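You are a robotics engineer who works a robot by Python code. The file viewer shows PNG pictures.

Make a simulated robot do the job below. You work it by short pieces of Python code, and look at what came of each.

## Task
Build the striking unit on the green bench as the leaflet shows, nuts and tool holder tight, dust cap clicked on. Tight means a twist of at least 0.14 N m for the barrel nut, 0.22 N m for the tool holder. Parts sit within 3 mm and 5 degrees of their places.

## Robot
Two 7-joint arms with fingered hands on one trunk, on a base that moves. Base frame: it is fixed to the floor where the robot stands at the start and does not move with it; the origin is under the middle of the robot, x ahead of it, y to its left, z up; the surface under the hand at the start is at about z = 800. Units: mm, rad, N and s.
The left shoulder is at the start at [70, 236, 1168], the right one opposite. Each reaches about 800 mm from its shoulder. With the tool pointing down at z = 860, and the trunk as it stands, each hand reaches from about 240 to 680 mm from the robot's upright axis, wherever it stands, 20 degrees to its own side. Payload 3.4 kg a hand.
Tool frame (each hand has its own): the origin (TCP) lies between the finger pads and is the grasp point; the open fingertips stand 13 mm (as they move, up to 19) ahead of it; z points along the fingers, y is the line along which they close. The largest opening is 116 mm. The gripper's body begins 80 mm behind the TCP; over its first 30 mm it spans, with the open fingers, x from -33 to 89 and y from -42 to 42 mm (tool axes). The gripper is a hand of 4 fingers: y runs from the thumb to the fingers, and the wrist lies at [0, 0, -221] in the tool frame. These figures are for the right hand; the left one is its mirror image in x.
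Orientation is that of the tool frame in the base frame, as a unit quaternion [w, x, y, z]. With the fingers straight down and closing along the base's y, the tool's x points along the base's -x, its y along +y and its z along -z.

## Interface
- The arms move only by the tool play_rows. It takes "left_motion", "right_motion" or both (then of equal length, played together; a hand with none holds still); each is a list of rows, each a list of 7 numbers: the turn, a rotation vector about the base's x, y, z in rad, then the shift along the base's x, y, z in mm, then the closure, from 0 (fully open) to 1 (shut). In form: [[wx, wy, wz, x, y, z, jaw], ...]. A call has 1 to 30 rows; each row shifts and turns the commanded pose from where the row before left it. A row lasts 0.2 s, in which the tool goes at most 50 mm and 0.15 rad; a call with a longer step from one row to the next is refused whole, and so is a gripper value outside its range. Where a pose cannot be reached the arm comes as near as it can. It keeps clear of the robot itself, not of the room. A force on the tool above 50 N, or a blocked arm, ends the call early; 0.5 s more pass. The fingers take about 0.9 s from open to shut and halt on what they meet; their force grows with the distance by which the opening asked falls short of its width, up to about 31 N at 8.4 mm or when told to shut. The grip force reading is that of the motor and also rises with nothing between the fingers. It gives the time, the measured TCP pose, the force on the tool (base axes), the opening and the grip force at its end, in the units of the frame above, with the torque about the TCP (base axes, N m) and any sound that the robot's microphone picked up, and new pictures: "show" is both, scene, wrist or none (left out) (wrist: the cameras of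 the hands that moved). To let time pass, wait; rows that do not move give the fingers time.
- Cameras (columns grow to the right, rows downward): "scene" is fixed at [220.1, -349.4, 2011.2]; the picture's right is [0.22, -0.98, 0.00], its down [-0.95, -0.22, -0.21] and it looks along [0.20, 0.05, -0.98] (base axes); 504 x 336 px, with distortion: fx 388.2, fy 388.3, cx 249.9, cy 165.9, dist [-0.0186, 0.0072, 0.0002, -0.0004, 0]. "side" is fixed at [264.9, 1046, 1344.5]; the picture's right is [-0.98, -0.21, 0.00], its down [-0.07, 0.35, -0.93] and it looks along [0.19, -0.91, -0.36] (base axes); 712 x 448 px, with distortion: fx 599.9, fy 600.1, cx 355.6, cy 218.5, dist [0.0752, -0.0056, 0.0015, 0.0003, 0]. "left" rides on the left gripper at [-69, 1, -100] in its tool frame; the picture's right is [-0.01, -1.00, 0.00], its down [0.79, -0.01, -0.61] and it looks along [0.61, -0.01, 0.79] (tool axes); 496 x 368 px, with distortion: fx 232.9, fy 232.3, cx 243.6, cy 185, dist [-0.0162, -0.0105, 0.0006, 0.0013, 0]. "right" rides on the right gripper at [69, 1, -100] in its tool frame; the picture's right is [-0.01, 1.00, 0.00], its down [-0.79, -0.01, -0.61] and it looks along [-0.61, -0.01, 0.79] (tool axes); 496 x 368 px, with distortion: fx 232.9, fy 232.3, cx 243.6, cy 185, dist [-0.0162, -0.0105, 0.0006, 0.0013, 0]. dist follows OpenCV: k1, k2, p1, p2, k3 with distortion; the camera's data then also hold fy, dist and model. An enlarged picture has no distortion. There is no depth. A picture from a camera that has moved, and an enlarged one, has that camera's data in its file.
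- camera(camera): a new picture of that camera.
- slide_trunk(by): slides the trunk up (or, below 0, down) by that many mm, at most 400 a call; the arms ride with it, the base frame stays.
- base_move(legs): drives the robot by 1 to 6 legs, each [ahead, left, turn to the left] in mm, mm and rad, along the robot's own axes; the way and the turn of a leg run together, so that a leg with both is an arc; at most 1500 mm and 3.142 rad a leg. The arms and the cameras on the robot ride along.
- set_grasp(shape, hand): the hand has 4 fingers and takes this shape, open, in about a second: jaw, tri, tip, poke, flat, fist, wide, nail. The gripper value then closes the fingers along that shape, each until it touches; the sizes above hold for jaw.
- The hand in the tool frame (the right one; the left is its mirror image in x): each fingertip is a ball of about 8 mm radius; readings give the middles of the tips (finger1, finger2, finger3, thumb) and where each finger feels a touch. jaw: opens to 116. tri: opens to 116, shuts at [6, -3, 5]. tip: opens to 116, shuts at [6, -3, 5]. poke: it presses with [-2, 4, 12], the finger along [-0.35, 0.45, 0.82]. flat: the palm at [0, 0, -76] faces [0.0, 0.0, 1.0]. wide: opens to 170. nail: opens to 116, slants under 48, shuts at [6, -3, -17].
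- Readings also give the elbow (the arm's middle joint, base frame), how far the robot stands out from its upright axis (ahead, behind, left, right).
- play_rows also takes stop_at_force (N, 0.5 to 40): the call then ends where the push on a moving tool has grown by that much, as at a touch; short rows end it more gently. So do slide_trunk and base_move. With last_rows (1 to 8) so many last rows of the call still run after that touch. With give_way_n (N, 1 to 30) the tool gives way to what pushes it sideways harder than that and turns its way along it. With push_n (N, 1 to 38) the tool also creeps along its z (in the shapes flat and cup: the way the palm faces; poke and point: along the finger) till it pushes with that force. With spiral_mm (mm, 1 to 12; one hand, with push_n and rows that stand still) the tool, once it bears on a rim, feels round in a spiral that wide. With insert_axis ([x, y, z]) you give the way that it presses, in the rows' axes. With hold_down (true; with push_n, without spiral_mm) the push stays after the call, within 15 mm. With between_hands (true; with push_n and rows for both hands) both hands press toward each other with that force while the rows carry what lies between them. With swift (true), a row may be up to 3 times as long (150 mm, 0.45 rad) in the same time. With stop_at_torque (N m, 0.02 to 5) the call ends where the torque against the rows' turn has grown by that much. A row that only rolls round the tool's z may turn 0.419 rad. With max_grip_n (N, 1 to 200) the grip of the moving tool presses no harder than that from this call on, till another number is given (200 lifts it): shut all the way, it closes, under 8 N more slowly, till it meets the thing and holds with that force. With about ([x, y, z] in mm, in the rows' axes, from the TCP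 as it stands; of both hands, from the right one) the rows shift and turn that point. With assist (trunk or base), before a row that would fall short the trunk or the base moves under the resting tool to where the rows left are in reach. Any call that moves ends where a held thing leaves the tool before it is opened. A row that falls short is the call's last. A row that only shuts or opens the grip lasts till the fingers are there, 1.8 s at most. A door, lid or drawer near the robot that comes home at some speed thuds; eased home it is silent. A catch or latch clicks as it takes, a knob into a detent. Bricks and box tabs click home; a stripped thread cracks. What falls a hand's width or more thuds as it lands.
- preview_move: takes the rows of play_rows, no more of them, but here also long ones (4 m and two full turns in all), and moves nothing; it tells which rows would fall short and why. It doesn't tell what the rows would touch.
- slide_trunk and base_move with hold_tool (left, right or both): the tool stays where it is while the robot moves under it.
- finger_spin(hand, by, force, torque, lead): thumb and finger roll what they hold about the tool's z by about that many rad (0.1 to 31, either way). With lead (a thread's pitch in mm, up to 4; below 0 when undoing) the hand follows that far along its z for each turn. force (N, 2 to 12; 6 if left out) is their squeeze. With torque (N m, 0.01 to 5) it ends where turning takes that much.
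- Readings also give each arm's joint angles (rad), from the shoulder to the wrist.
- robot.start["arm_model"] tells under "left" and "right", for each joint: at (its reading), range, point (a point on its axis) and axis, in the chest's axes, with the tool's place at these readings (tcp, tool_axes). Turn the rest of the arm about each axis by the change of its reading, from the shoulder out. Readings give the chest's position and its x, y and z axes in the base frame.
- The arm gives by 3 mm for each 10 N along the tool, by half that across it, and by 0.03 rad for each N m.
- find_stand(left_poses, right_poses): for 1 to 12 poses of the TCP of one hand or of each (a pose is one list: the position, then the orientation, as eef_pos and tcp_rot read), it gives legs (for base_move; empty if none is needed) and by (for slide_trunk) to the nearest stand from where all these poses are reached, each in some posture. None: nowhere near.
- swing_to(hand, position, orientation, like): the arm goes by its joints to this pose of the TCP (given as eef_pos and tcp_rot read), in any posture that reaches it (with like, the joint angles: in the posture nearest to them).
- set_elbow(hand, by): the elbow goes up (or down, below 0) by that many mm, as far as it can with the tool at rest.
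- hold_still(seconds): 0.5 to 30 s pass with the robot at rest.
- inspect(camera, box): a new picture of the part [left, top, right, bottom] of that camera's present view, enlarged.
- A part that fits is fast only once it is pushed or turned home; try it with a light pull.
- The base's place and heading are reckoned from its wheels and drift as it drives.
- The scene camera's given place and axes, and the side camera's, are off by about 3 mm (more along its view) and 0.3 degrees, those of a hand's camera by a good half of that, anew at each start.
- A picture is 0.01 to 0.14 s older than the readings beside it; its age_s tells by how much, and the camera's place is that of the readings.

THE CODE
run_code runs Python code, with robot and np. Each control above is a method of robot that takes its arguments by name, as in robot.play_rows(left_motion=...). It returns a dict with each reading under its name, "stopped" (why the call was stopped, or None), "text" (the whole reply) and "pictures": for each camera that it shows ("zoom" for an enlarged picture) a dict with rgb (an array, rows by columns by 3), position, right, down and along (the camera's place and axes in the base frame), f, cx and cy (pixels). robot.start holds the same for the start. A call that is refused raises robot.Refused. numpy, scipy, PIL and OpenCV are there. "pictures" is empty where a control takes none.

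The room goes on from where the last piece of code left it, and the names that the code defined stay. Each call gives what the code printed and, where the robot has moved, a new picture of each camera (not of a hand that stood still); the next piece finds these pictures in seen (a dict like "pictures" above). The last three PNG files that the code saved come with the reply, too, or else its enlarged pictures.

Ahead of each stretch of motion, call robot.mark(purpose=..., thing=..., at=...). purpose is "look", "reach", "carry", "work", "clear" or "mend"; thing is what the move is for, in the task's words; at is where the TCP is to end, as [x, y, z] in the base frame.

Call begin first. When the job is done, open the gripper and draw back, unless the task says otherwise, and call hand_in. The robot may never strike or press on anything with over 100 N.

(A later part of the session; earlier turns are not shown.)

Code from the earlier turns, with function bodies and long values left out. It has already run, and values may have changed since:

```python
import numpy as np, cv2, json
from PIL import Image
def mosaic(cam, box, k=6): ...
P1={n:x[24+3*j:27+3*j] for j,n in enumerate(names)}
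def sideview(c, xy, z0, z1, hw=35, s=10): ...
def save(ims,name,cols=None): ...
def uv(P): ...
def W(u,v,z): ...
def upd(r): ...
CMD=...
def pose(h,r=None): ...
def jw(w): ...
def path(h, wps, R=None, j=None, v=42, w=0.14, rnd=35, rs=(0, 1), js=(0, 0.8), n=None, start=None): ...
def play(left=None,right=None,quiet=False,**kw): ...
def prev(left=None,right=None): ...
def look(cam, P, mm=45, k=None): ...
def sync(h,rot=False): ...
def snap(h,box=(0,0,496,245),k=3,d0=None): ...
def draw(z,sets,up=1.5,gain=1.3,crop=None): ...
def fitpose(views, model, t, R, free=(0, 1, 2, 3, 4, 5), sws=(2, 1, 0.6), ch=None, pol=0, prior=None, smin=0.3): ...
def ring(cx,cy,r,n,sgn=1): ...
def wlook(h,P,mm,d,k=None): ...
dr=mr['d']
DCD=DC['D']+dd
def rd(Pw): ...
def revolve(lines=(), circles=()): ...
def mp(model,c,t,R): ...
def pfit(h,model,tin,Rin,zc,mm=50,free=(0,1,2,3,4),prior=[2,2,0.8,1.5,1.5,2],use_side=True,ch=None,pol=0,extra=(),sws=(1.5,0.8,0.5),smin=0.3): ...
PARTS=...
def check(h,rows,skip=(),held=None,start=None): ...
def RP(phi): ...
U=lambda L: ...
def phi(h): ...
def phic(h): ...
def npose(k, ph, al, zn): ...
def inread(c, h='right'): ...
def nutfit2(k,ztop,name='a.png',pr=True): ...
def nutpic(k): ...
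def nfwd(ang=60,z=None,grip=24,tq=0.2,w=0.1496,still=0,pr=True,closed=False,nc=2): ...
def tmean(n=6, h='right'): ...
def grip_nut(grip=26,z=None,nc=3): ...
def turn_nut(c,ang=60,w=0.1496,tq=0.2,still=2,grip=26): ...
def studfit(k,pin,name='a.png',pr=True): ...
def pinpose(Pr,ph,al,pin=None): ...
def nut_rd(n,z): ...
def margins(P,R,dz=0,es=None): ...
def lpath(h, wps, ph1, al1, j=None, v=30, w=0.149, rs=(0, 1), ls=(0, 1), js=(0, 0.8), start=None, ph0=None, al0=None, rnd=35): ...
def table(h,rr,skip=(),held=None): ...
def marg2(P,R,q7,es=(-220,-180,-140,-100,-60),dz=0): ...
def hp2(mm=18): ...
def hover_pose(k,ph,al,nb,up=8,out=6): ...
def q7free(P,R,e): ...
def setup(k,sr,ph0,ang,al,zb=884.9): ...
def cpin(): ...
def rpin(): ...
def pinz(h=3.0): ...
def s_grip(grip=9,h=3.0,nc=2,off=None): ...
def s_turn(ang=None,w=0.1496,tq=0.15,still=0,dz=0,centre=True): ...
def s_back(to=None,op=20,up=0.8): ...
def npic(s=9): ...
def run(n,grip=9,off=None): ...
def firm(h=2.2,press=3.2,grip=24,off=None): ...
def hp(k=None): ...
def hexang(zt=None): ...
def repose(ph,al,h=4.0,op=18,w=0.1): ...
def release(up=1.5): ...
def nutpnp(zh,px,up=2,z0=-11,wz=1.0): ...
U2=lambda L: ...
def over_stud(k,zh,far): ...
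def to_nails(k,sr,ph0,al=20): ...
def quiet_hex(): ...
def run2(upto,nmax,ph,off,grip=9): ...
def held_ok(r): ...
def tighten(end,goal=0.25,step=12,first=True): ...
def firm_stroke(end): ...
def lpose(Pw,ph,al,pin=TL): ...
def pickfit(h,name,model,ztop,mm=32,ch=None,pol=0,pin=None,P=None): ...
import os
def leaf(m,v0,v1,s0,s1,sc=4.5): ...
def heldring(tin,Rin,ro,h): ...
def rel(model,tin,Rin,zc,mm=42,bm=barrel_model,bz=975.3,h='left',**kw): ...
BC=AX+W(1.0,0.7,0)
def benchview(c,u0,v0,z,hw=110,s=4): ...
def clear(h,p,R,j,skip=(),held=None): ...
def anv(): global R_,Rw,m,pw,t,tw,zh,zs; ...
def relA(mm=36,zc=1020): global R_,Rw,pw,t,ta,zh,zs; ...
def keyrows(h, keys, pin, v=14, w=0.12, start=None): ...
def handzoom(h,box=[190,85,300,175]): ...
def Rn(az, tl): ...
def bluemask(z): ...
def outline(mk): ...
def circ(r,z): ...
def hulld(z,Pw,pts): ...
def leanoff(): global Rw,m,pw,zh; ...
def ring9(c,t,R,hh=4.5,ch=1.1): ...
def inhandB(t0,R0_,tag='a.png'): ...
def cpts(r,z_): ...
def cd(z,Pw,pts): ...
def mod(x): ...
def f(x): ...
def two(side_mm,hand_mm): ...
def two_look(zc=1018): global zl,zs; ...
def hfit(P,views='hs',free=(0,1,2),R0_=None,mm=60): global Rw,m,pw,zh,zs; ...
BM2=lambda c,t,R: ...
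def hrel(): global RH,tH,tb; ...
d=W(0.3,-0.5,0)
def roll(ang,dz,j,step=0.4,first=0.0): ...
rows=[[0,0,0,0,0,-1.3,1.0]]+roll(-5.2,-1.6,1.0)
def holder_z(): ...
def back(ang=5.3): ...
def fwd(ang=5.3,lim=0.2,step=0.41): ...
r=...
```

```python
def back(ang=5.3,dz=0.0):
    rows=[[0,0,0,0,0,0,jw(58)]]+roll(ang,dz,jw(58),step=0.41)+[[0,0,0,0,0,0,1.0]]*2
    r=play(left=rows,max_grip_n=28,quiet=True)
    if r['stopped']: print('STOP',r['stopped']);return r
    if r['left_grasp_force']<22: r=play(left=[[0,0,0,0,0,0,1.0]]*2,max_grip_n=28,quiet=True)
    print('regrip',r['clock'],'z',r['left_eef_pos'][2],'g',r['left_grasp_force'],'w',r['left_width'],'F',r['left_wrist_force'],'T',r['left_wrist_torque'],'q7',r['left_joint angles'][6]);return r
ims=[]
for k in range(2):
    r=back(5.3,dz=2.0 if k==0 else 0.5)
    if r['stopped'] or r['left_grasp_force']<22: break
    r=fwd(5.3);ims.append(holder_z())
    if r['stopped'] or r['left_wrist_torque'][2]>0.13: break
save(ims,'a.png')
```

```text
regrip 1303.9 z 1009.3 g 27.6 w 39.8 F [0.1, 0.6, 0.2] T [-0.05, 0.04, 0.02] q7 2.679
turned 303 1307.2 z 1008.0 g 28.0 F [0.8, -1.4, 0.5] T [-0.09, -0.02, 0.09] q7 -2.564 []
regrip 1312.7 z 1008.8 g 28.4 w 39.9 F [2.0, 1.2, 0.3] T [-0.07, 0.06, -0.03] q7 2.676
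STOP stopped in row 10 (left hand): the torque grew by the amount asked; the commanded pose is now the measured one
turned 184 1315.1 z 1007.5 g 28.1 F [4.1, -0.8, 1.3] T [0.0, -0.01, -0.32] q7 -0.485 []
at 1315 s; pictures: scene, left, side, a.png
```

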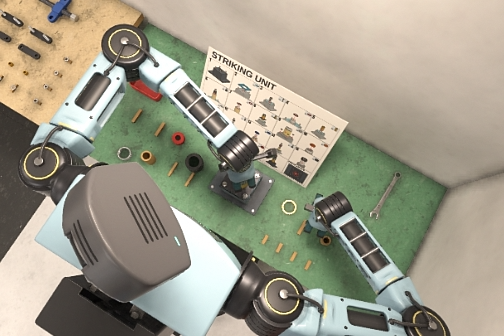

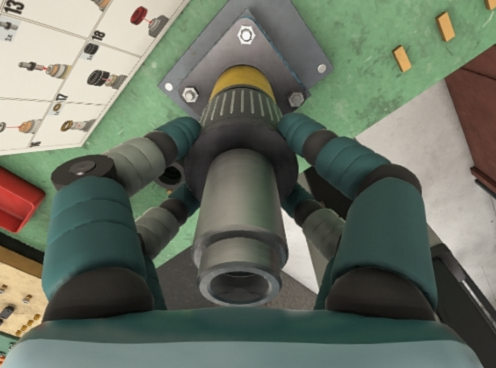

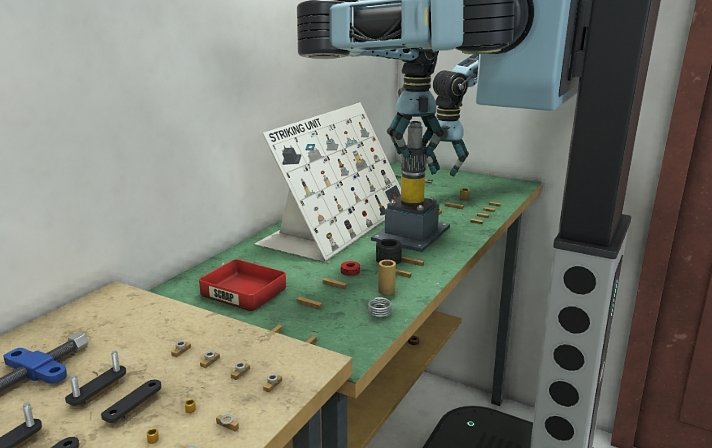

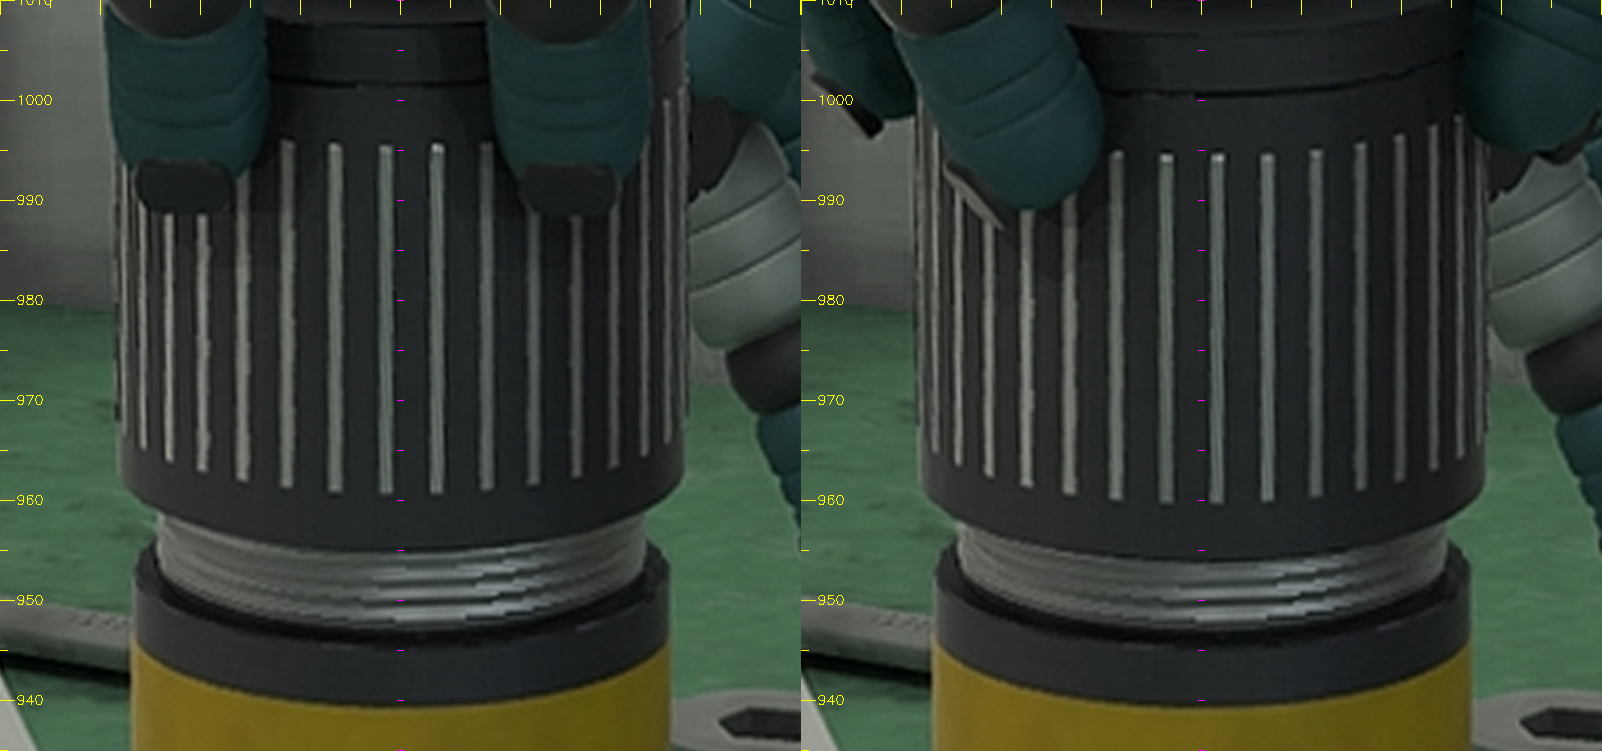

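```python
def ribs():
    z=wlook('side',BC+[0,0,975],60,DCD);im=sideview(z,BC[:2],935,1010,hw=40,s=10);p=im[250:400].astype(float).mean((0,2));p=cv2.GaussianBlur(p[None],(0,0),2)[0]
    k=[i for i in range(330,470) if p[i]==p[i-15:i+16].max()];return [round(float(np.degrees(np.arcsin((i-402)/285))),1) for i in k]
print('start ribs',ribs(),phi('left'))
for k in range(8):
    T=r['left_wrist_torque'][2];st=0.06 if T<0.05 else 0.04 if T<0.24 else 0.025
    r=play(left=[[0,0,-st,0,0,0,1.0]],max_grip_n=28,quiet=True)
    print(k,'phi %.1f'%phi('left'),'T',r['left_wrist_torque'],'F',r['left_wrist_force'],'g',r['left_grasp_force'],'ribs',ribs(),[l for l in r['text'].split('\n') if 'heard' in l])
    if r['left_wrist_torque'][2]>=0.34 or r['stopped']: break
```

```text
start ribs [-7.5, 2.8, 13.0] 317.10047539858385
0 phi 315.1 T [0.04, -0.01, 0.32] F [2.8, -0.8, 0.7] g 27.7 ribs [-8.3, 2.2, 12.4] []
1 phi 313.8 T [0.01, 0.01, 0.33] F [2.9, -2.3, 0.2] g 28.2 ribs [-9.7, -4.6, 0.6, 10.9] []
2 phi 312.7 T [-0.03, 0.02, 0.34] F [2.9, -3.6, 0.1] g 28.2 ribs [-10.9, -0.6, 9.5] []
at 1318 s; pictures: scene, left, side, 3457_zoom.png, 3460_zoom.png, 3463_zoom.png
```

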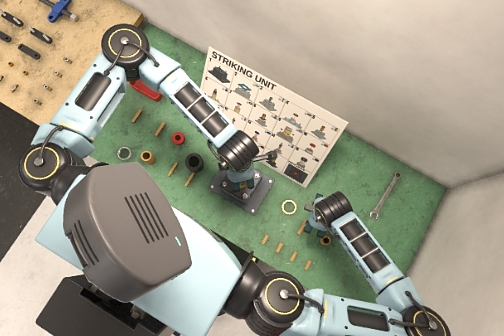

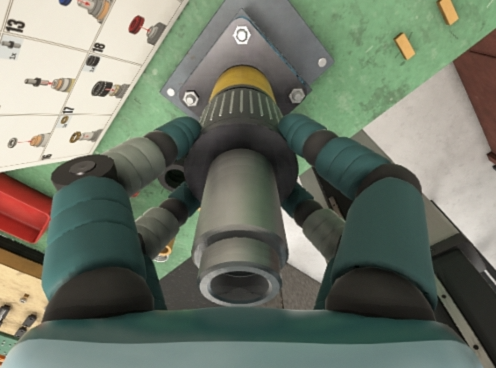

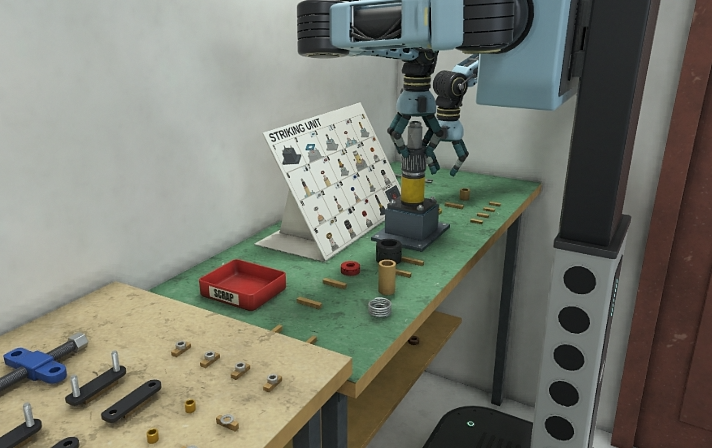

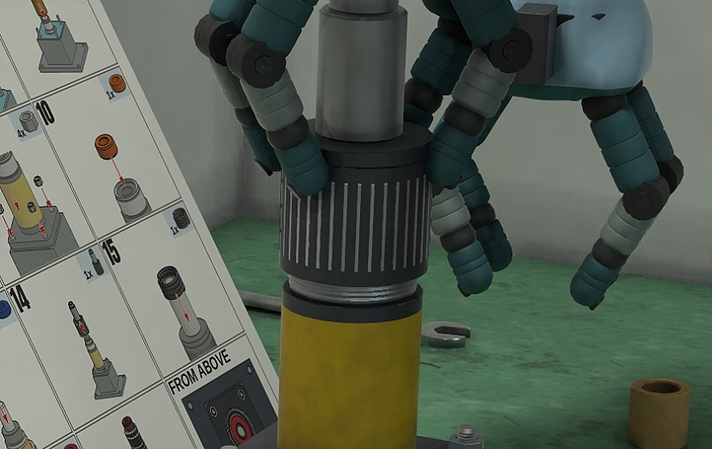

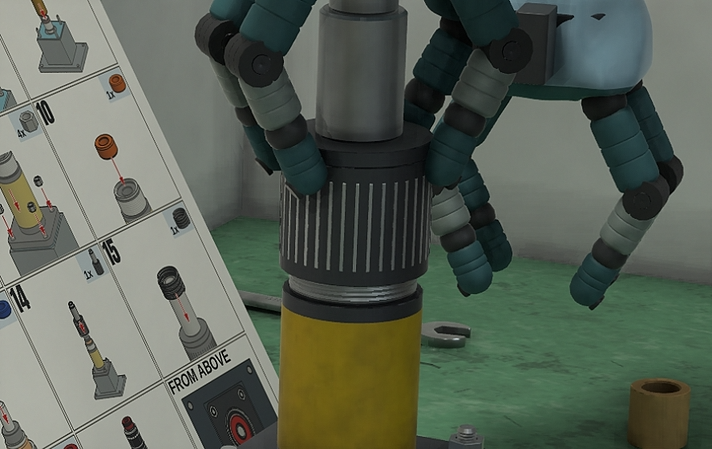

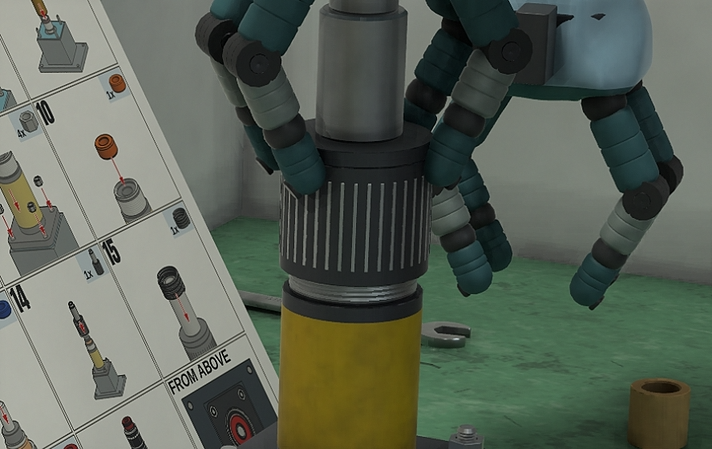

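```python
TOWER=[(27,954),(28.4,1014.2),(16.3,1061),(13,1072.2)]
mr=snap('right',d0=dr);Pc=np.r_[P1['cage'][:2],808]
zr=wlook('right',Pc,32,mr['d'])
ims=[cv2.resize(zr['rgb'],None,fx=1.9,fy=1.9,interpolation=cv2.INTER_CUBIC),sideview(zr,Pc[:2],785,830,hw=30,s=15)]
save(ims,'a.png')
ims=[]
for k,z0,z1 in(('spring',790,840),('cap',790,840),('sleeve',785,860)):
    z=wlook('side',np.r_[P1[k][:2],815],35,DCD);ims.append(sideview(z,P1[k][:2],z0,z1,hw=32,s=10))
save(ims,'b.png')
for ph in(-47,-20,0,24,45):
    p,R=lpose(np.r_[P1['spring'][:2],812.5],ph,0,pin=np.array([0,0,5.]))
    c=clear('left',p,R,jw(42),skip=('bench','spring'));print(ph,sorted([(round(v),k) for k,v in c.items()])[:3])
ms=mosaic('scene',[240,170,350,280],k=6);Image.fromarray(benchview(ms,440,-370,808,hw=130,s=3.5)).save('c.png')
```

```text
reg 93 dp [4.96 1.06 0.31] dr [-0.02  0.11  0.13] res 0.11 sd [0.03 0.04 0.02]
-47 [(30, 'pstand'), (56, 'strips'), (120, 'cap')]
-20 [(11, 'pstand'), (63, 'strips'), (118, 'cap')]
0 [(7, 'pstand'), (73, 'strips'), (106, 'cap')]
24 [(11, 'pstand'), (62, 'strips'), (100, 'cap')]
45 [(7, 'pstand'), (59, 'strips'), (104, 'cap')]
at 1318 s; pictures: a.png, b.png, c.png
```

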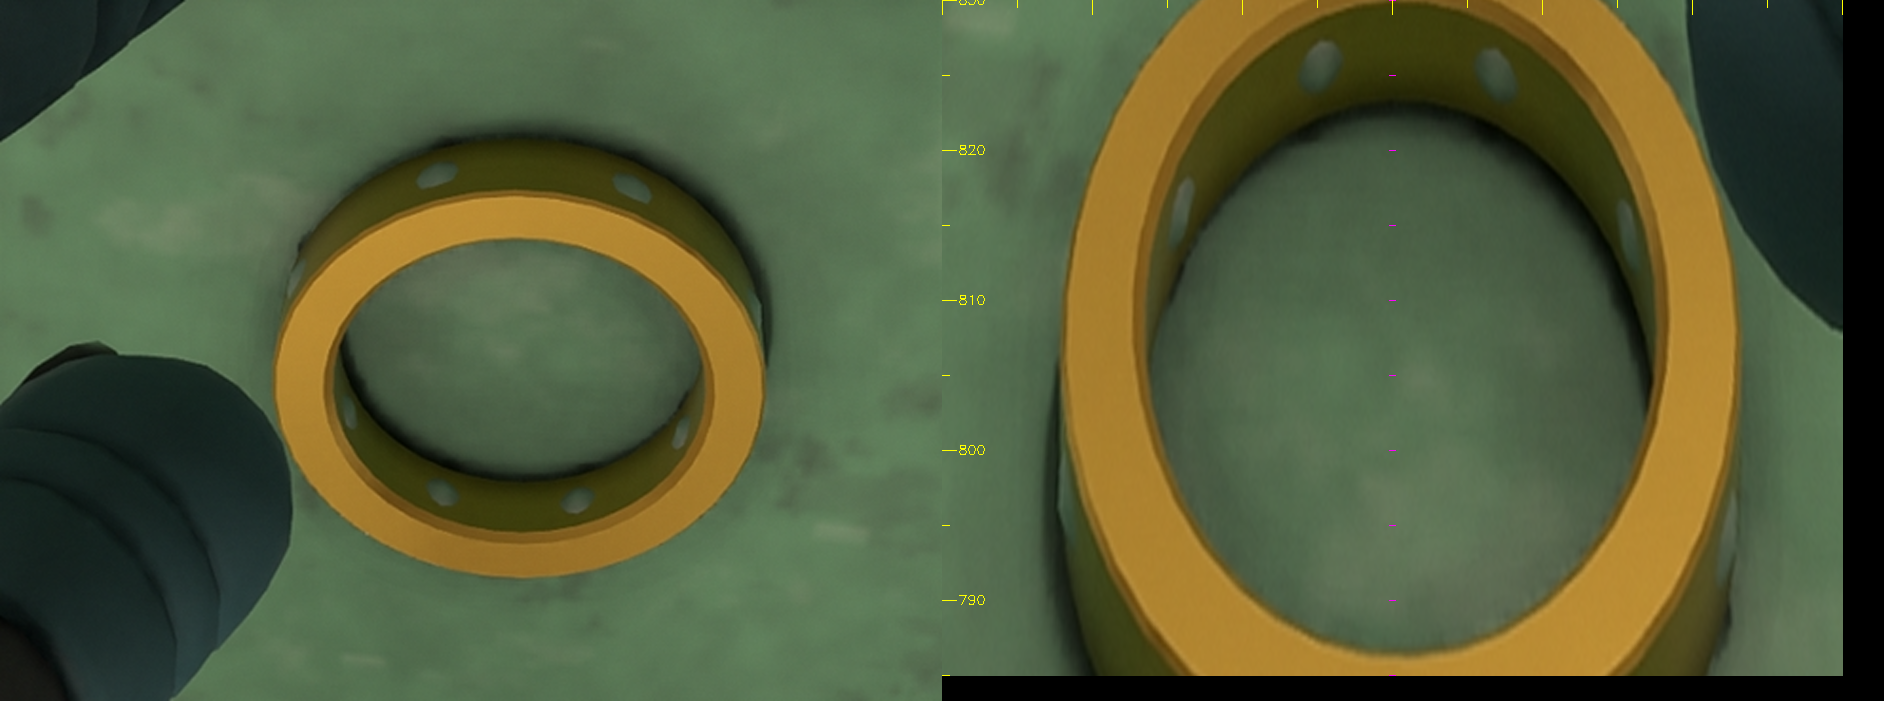

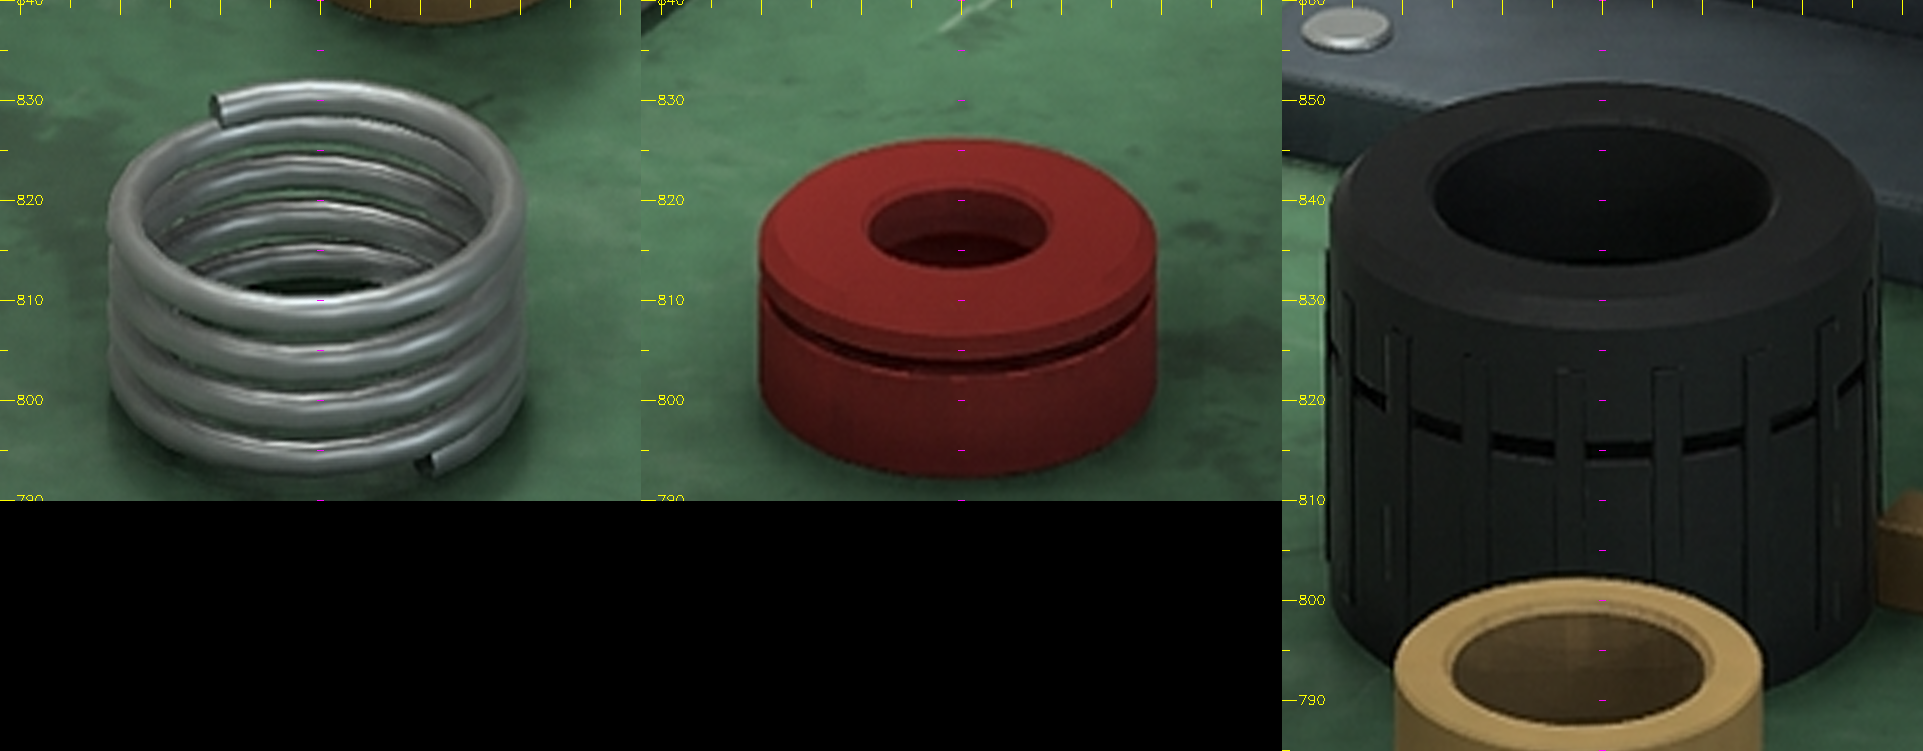

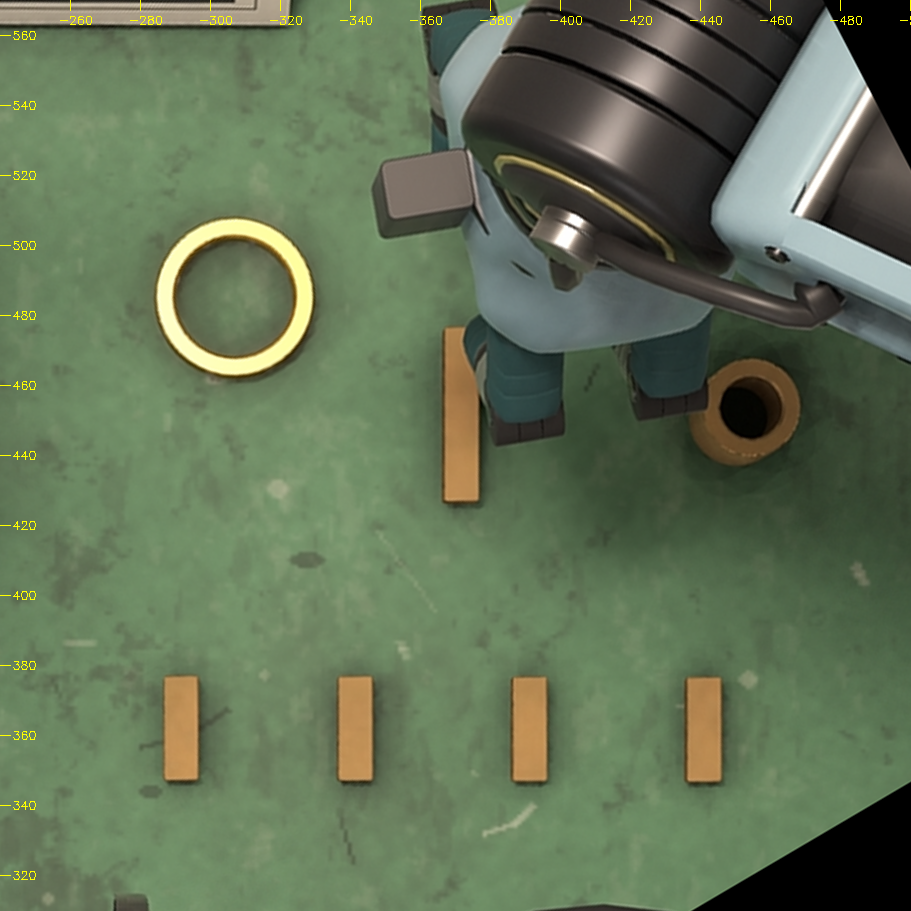

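```python
zc_=look('scene',Pc,40)
def cagem(h,ro=22.4,ri=17.2): return revolve([],[(ro,-0.4,1,'back'),(ro-0.4,0,1,'front'),(ro,-h+0.4,1,'front'),(ri+0.7,0,-1,'back'),(ri,-h+0.7,-1,'back'),(ri,-0.7,-1,'back')])
def cagem(h,ro=22.4,ri=17.2):
    def mdl(c,t,R):
        cam=R.T@(np.array(c['position'])-t);L=[]
        for r_,z,s,near in((ro,-0.4,1,False),(ro-0.4,0,1,True),(ro,-h+0.4,1,True),(ri+0.7,0,-1,True),(ri+0.7,0,-1,False),(ri,-h+0.7,-1,False)):
            P,N,T=ring(0,0,r_,60,s);P[:,2]=z;c_=((cam-P)*N*s).sum(1)/np.linalg.norm(cam[:2]);k=c_>0.25 if near else c_<-0.25;L.append((P[k],N[k],T[k]))
        return tuple(np.vstack([l[i] for l in L]) for i in range(3))
    return mdl
for h in(7.5,8,8.5,9,9.5,10):
    t,_,info=fitpose([zr],cagem(h),np.r_[P1['cage'][:2],802.3+h],np.eye(3),free=(0,1),sws=(1.0,0.6,0.3));print(h,uv(t),info)
    if h==9: tC=t
save([draw(zr,[mp(cagem(9),zr,tC,np.eye(3))],up=2.2)],'a.png')
p0=CMD['left']['p'];ph0=phic('left');print(ph0,p0)
pS,RS=lpose(np.r_[P1['spring'][:2],812.6+24],-40,0,pin=np.array([0,0,5.]))
st=dict(CMD['left']);st['j']=jw(58)
rowsS=lpath('left',[p0+W(0,0,92),p0+W(25,90,88),W(525,170,1020),pS+W(45,0,70),pS],-40,0,j=jw(42),v=42,js=(0.5,0.9),rnd=45,start=st,ph0=ph0-360)
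check('left',rowsS,start=st);prev(left=rowsS)
```

```text
7.5 [ 486.23 -307.8   809.8 ] {'n': 78, 'med': 0.76, 'inl': 0.67}
8 [ 486.79 -306.77  810.3 ] {'n': 104, 'med': 0.45, 'inl': 0.86}
8.5 [ 486.85 -307.25  810.8 ] {'n': 115, 'med': 0.5, 'inl': 0.83}
9 [ 486.9  -307.64  811.3 ] {'n': 122, 'med': 0.41, 'inl': 0.88}
9.5 [ 487.01 -308.01  811.8 ] {'n': 122, 'med': 0.65, 'inl': 0.69}
10 [ 486.91 -308.5   812.3 ] {'n': 136, 'med': 0.84, 'inl': 0.65}
310.7979396521448 [ 406.8 -282.4 1007.5]
left 17 rows; nearest [('tower', (3.3, 1)), ('spring', (11.7, 17)), ('pstand', (21.4, 16)), ('bench', (26.3, 17))] wrist dist 257 355
preview: ['every row is in reach']
at 1318 s; pictures: scene, side, a.png
```

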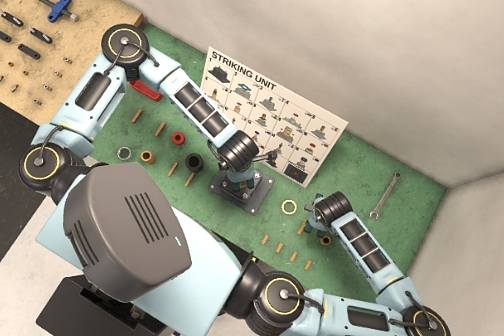

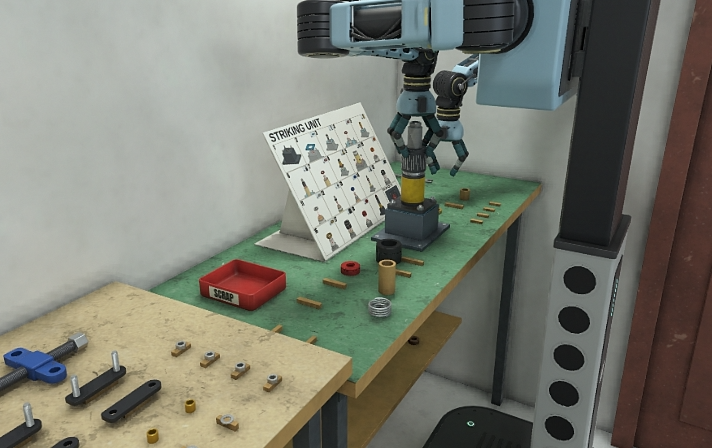

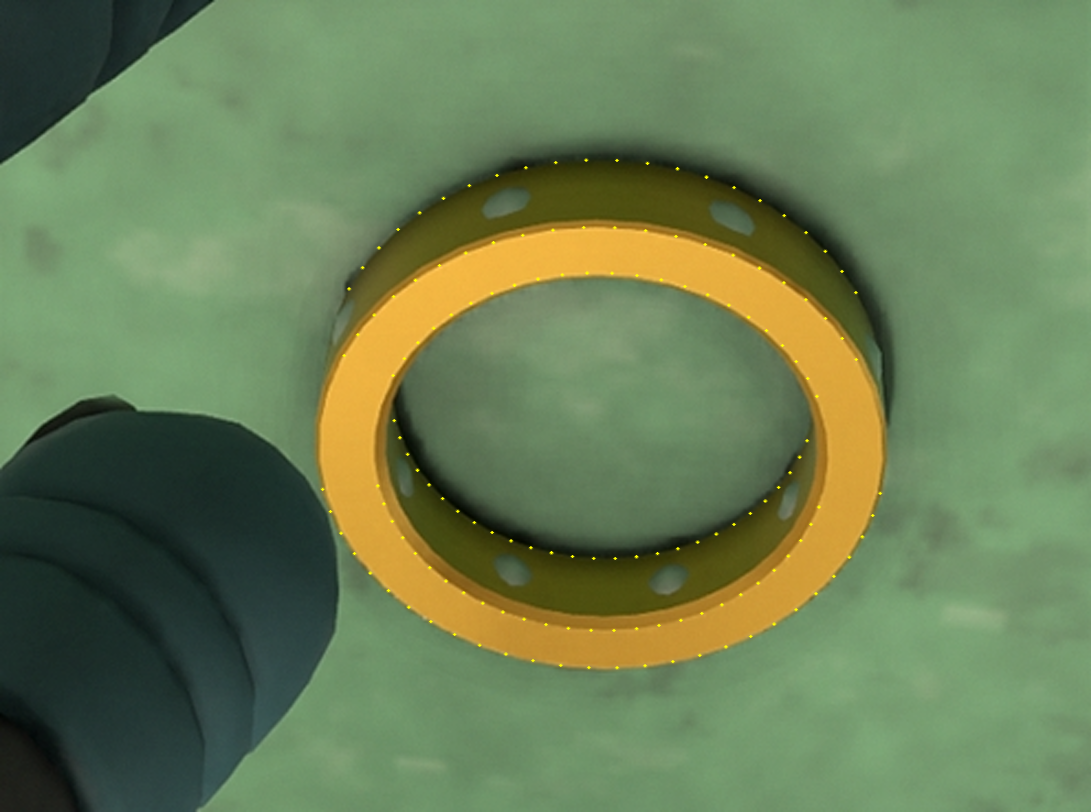

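```python
P1['cage']=tC.copy();PC5=np.array([0,0,5.])
robot.mark(purpose='clear',thing='tool holder',at=[float(a) for a in p0+[0,0,90]])
r=play(left=[[0,0,0,0,0,0,jw(60)]],max_grip_n=12,quiet=True)
r=upd(robot.set_grasp(shape='jaw',hand='right'));CMD['right']['j']=0.0
rowsS=lpath('left',[p0+W(0,0,92),p0+W(25,90,88),W(525,170,1020),pS+W(45,0,70),pS],-40,0,j=jw(42),v=42,js=(0.5,0.9),rnd=45,ph0=ph0-360)
pC,RC=lpose(np.r_[tC[:2],811.2+18],100,0,pin=PC5)
rowsC=lpath('right',[pC+W(0,-12,30),pC],100,0,j=jw(44),v=20,js=(0,0.7))
a=check('left',rowsS);b=check('right',rowsC)
if a[0]>3 and b[0]>5 and prev(left=rowsS) and prev(right=rowsC):
    robot.mark(purpose='reach',thing='spring',at=[float(a) for a in pS-[0,0,24]])
    r=play(left=rowsS,right=rowsC,max_grip_n=12)
    SPm=revolve([(20.9,-17,-4)],[(20.9,-3,1,'back'),(20.9,-17.5,1,'front')])
    tC,offC=pickfit('right','cage',cagem(9),811.3,pin=PC5,mm=36);os.replace('a.png','b.png')
    tS,offS=pickfit('left','spring',SPm,822.3,pin=PC5,mm=36)
```

```text
left 17 rows; nearest [('tower', (4.2, 1)), ('spring', (11.7, 17)), ('pstand', (21.4, 16)), ('bench', (26.3, 17))] wrist dist 258 355
right 7 rows; nearest [('cage', (13.5, 7)), ('bench', (18.9, 7)), ('leaflet', (42.1, 7)), ('base', (51.9, 7))] wrist dist 304 346
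preview: ['every row is in reach']
preview: ['every row is in reach']
left t 1325.5 p [418.2  98.4 839.5] d_cmd [-0.42 -0.59  0.33] yaw -56.56 tilt [ 0.05 -0.16] F [0.2, -0.4, 0.4] T [0.02, 0.01, -0.01] w 42.1 g 0.1
   tips [[-19.0, 28.4, 4.6], [19.6, 28.1, 4.8], [18.8, -29.3, 4.1], [-19.4, -29.0, 3.8]] touch None q [1.073, 1.607, -2.183, 2.304, -2.494, 0.826, -1.178] elb uv [ 250.79  395.41 1285.7 ]
right t 1325.5 p [ 368.9 -446.2  832. ] d_cmd [ 0.84 -1.79  0.12] yaw 81.81 tilt [ 0.15 -0.17] F [-0.1, 0.2, -0.4] T [0.0, 0.02, -0.01] w 42.6 g 0.0
   tips [[18.4, 29.2, 4.8], [-18.6, 30.3, 4.0], [-19.2, -30.3, 4.8], [18.5, -30.0, 5.4]] touch None q [0.953, 0.99, -1.791, 2.072, -2.285, 1.138, 1.121] elb uv [ 391.43 -560.79 1201.  ]
reg 26 dp [2.71 2.24 0.93] dr [-0.02  0.14  0.12] res 0.22 sd [0.12 0.11 0.06]
part uv [ 486.88 -307.59  811.3 ] {'n': 131, 'med': 0.4, 'inl': 0.77} pw-read [2.68 3.32 3.33]
part-pin uv [ -2.16   0.78 -19.03]
reg 38 dp [-2.    2.97  1.49] dr [0.13 0.13 0.1 ] res 0.21 sd [0.1  0.07 0.04]
part uv [366.65 225.65 822.3 ] {'n': 57, 'med': 0.46, 'inl': 0.63} pw-read [1.38 1.61 2.29]
part-pin uv [ -2.39   2.37 -14.49]
at 1326 s; pictures: scene, right, left, side, b.png, a.png
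```

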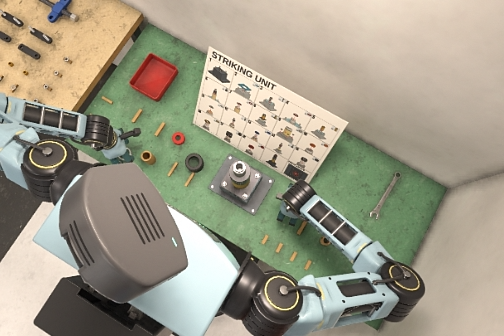

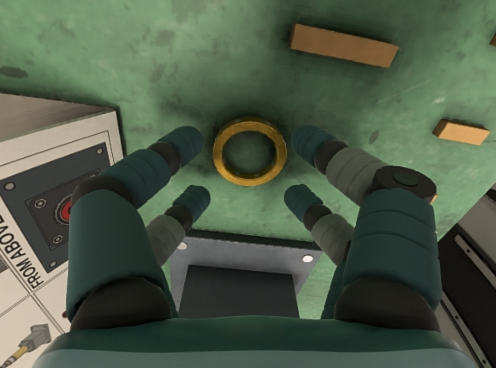

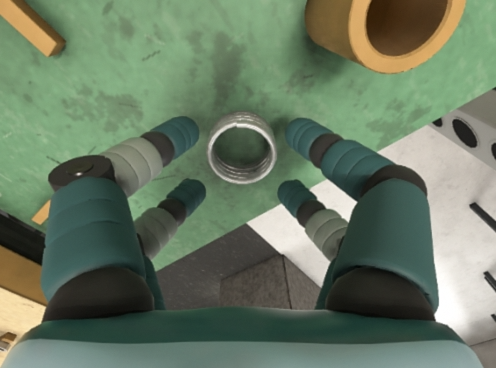

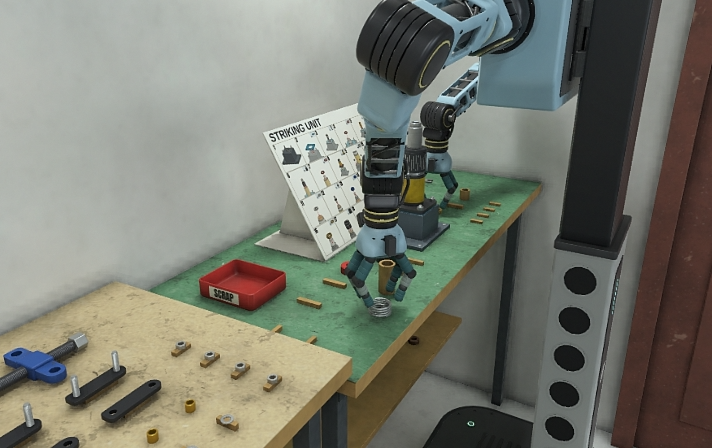

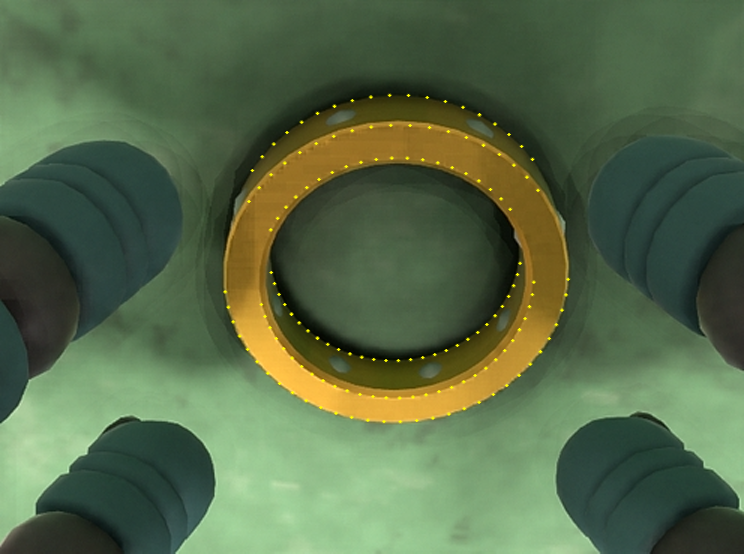

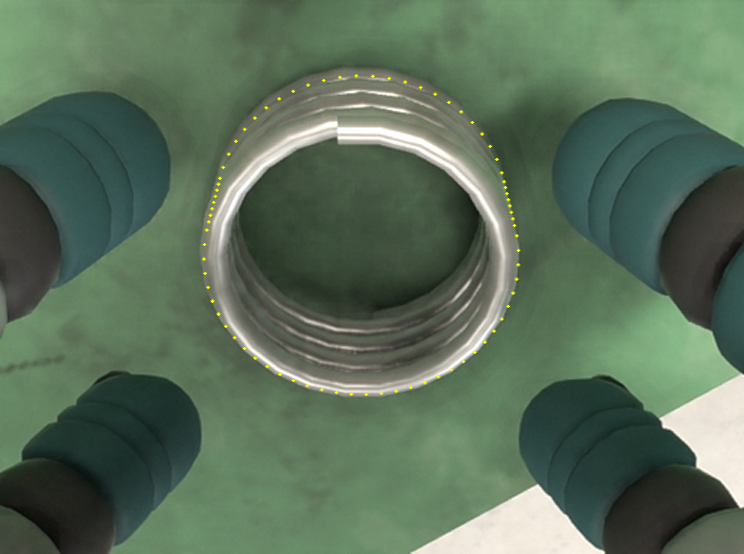

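```python
dL=offS+W(0.25,-0.2,0)+0.4*(pose('left')[0]-CMD['left']['p']);dL[2]=-22.6
dR=offC+0.3*(pose('right')[0]-CMD['right']['p']);dR[2]=-16.5
r=play(left=path('left',[CMD['left']['p']+dL],j=jw(37),n=4),right=path('right',[CMD['right']['p']+dR],j=jw(40),n=4),max_grip_n=12)
tC,offC=pickfit('right','cage',cagem(9),811.3,pin=PC5,mm=36);print('in tool',pose('right')[1].T@offC);os.replace('a.png','b.png')
SPm=revolve([(20.9,-17,-4)],[(20.9,-2.5,1,'back'),(20.9,-18.8,1,'front')])
tS,offS=pickfit('left','spring',SPm,822.3,pin=PC5,mm=36,P=tS);print('in tool',pose('left')[1].T@offS)
```

```text
left t 1326.8 p [415.7 102.5 817.2] d_cmd [-1.38  1.03  0.63] yaw -56.56 tilt [ 0.05 -0.16] F [-0.6, -0.9, 1.2] T [0.0, 0.02, -0.02] w 35.3 g 0.0
   tips [[-19.8, 26.2, 4.8], [18.9, 25.9, 4.4], [18.9, -25.6, 5.1], [-18.8, -26.4, 4.6]] touch None q [1.037, 1.538, -2.204, 2.229, -2.546, 0.768, -1.112] elb uv [ 265.36  397.13 1272.7 ]
right t 1326.8 p [ 366. -445.  817.] d_cmd [-0.49 -1.45  1.62] yaw 81.81 tilt [ 0.15 -0.17] F [-0.5, 0.7, -0.1] T [0.0, 0.05, 0.02] w 39.9 g 0.2
   tips [[18.8, 27.5, 4.8], [-19.0, 28.1, 4.6], [-19.4, -27.0, 5.2], [18.7, -28.0, 5.4]] touch None q [0.922, 0.969, -1.801, 2.03, -2.316, 1.108, 1.126] elb uv [ 390.89 -558.45 1191.7 ]
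reg 16 dp [2.74 1.6  1.55] dr [0.01 0.11 0.12] res 0.12 sd [0.07 0.08 0.07]
part uv [ 486.88 -307.65  811.3 ] {'n': 136, 'med': 0.49, 'inl': 0.78} pw-read [2.35 2.77 2.3 ]
part-pin uv [ 1.12  1.08 -3.  ]
in tool [-0.88 -1.27  3.  ]
reg 29 dp [-1.24  4.66  0.07] dr [0.17 0.16 0.1 ] res 0.16 sd [0.07 0.05 0.03]
part uv [367.2 225.4 822.3] {'n': 73, 'med': 0.71, 'inl': 0.59} pw-read [1.62 1.09 2.64]
part-pin uv [ 1.4  -0.6   7.46]
in tool [-1.49  0.41 -7.46]
at 1327 s; pictures: scene, right, left, side, b.png, a.png
```

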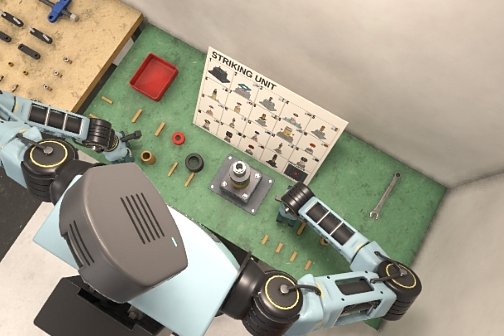

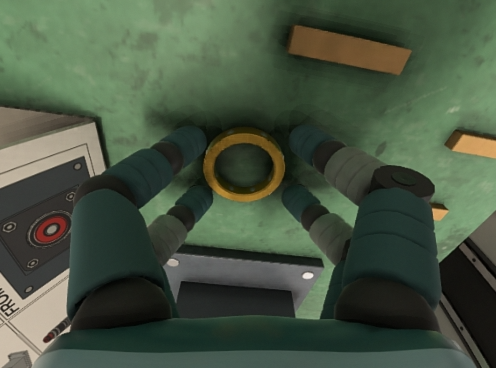

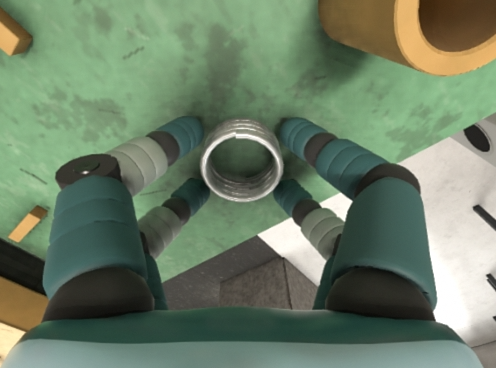

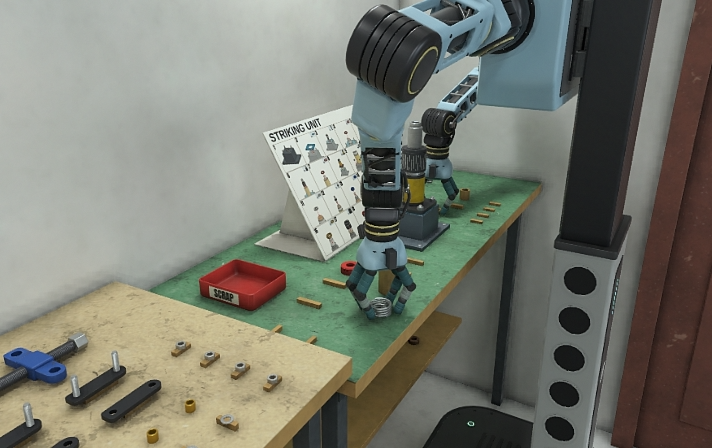

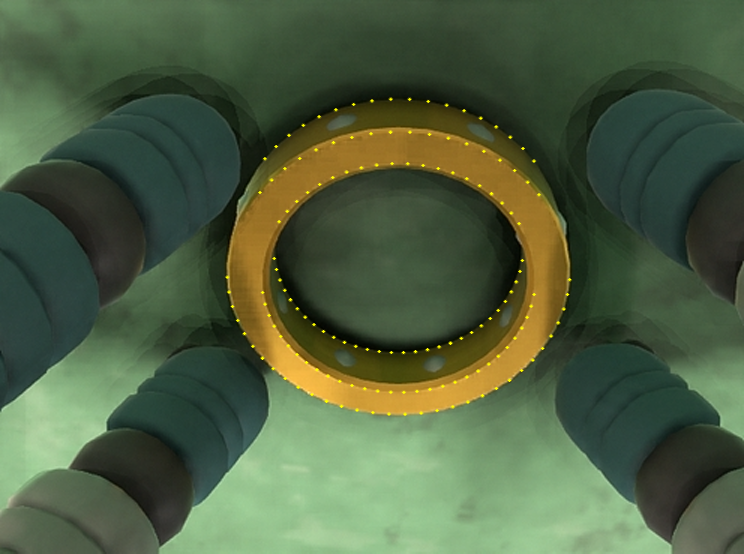

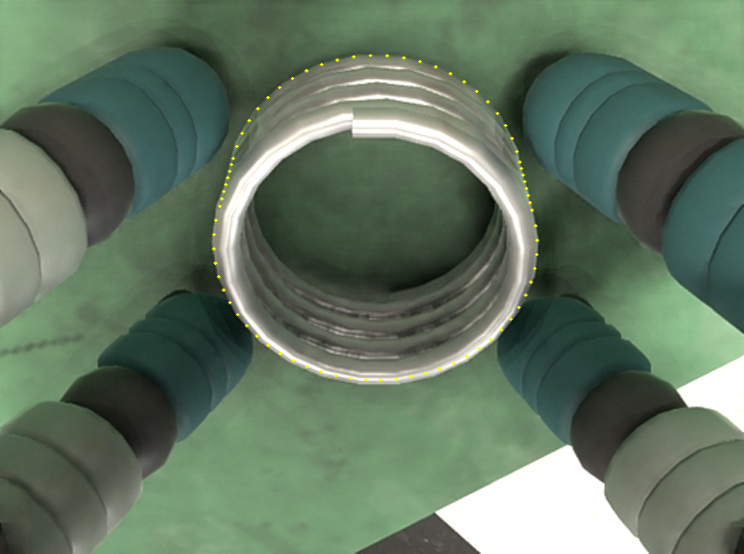

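```python
d=0.85*offS;d[2]=-1.6
r=play(left=[[0,0,0,*(d/2),jw(35)],[0,0,0,*(d/2),jw(32)]]+[[0,0,0,0,0,0,1.0]]*3,max_grip_n=12)
if r['left_grasp_force']<9: r=play(left=[[0,0,0,0,0,0,1.0]]*3,max_grip_n=12)
if r['left_grasp_force']>9:
    PARTS.pop('spring')
    robot.mark(purpose='carry',thing='spring',at=[float(a) for a in rd(BC+[0,0,1030])])
    r=play(left=[[0,0,0,0,0,z,1.0] for z in(3,9,12,8)],max_grip_n=12)
    t,R_,zh,zs,pw,Rw=pfit('left',SPm,np.array([0,0,-4.5]),RP(-40).T,pose('left')[0][2]-5,mm=36,prior=[2,2,1,2,2,2])
    save([draw(zh,[mp(SPm,zh,t,R_)],up=1.5),draw(zs,[mp(SPm,zs,t,R_)],up=1.3)],'a.png')
```

```text
left_mean force: [0.09, -0.27, 0.0]
right_mean force: [0.13, -0.16, -0.03]
left t 1328.6 p [417.6 100.3 816.2] d_cmd [-0.45 -0.33  1.23] yaw -56.56 tilt [ 0.05 -0.16] F [-0.3, 0.3, 0.0] T [-0.02, -0.02, 0.02] w 22.2 g 11.9
   tips [[-19.1, 17.7, 4.5], [19.2, 15.6, 2.9], [19.0, -18.0, 3.9], [-19.0, -15.0, 2.6]] touch [[-14.3, 14.3, 4.1], [15.2, 13.4, 4.1], [15.3, -14.4, 3.6], [-16.8, -12.7, 2.6]] q [1.035, 1.527, -2.203, 2.222, -2.546, 0.768, -1.105] elb uv [ 272.15  391.01 1271.4 ]
left t 1330.0 p [418.5 101.4 846.1] d_cmd [ 0.45  0.77 -0.87] yaw -56.56 tilt [ 0.05 -0.16] F [-0.3, -1.1, -0.3] T [-0.01, -0.02, 0.0] w 22.0 g 12.2
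   tips [[-19.1, 17.7, 4.5], [19.2, 15.6, 2.9], [19.0, -18.0, 3.9], [-19.0, -15.0, 2.6]] touch [[-14.7, 13.1, 4.4], [16.5, 13.4, 3.5], [15.1, -14.0, 4.4], [-15.8, -12.4, 2.6]] q [1.059, 1.648, -2.154, 2.33, -2.478, 0.834, -1.21] elb uv [ 241.61  397.19 1290.1 ]
reg 45 dp [-0.6   3.35 -0.4 ] dr [0.21 0.09 0.18] res 0.18 sd [0.13 0.1  0.05]
top [-105.88  367.64  854.76] tilt uv [ 2.19 -1.52] {'n': 95, 'med': 0.48, 'inl': 0.69} in tool [-0.63 -0.46 -4.97]
at 1330 s; pictures: scene, left, side, a.png
```

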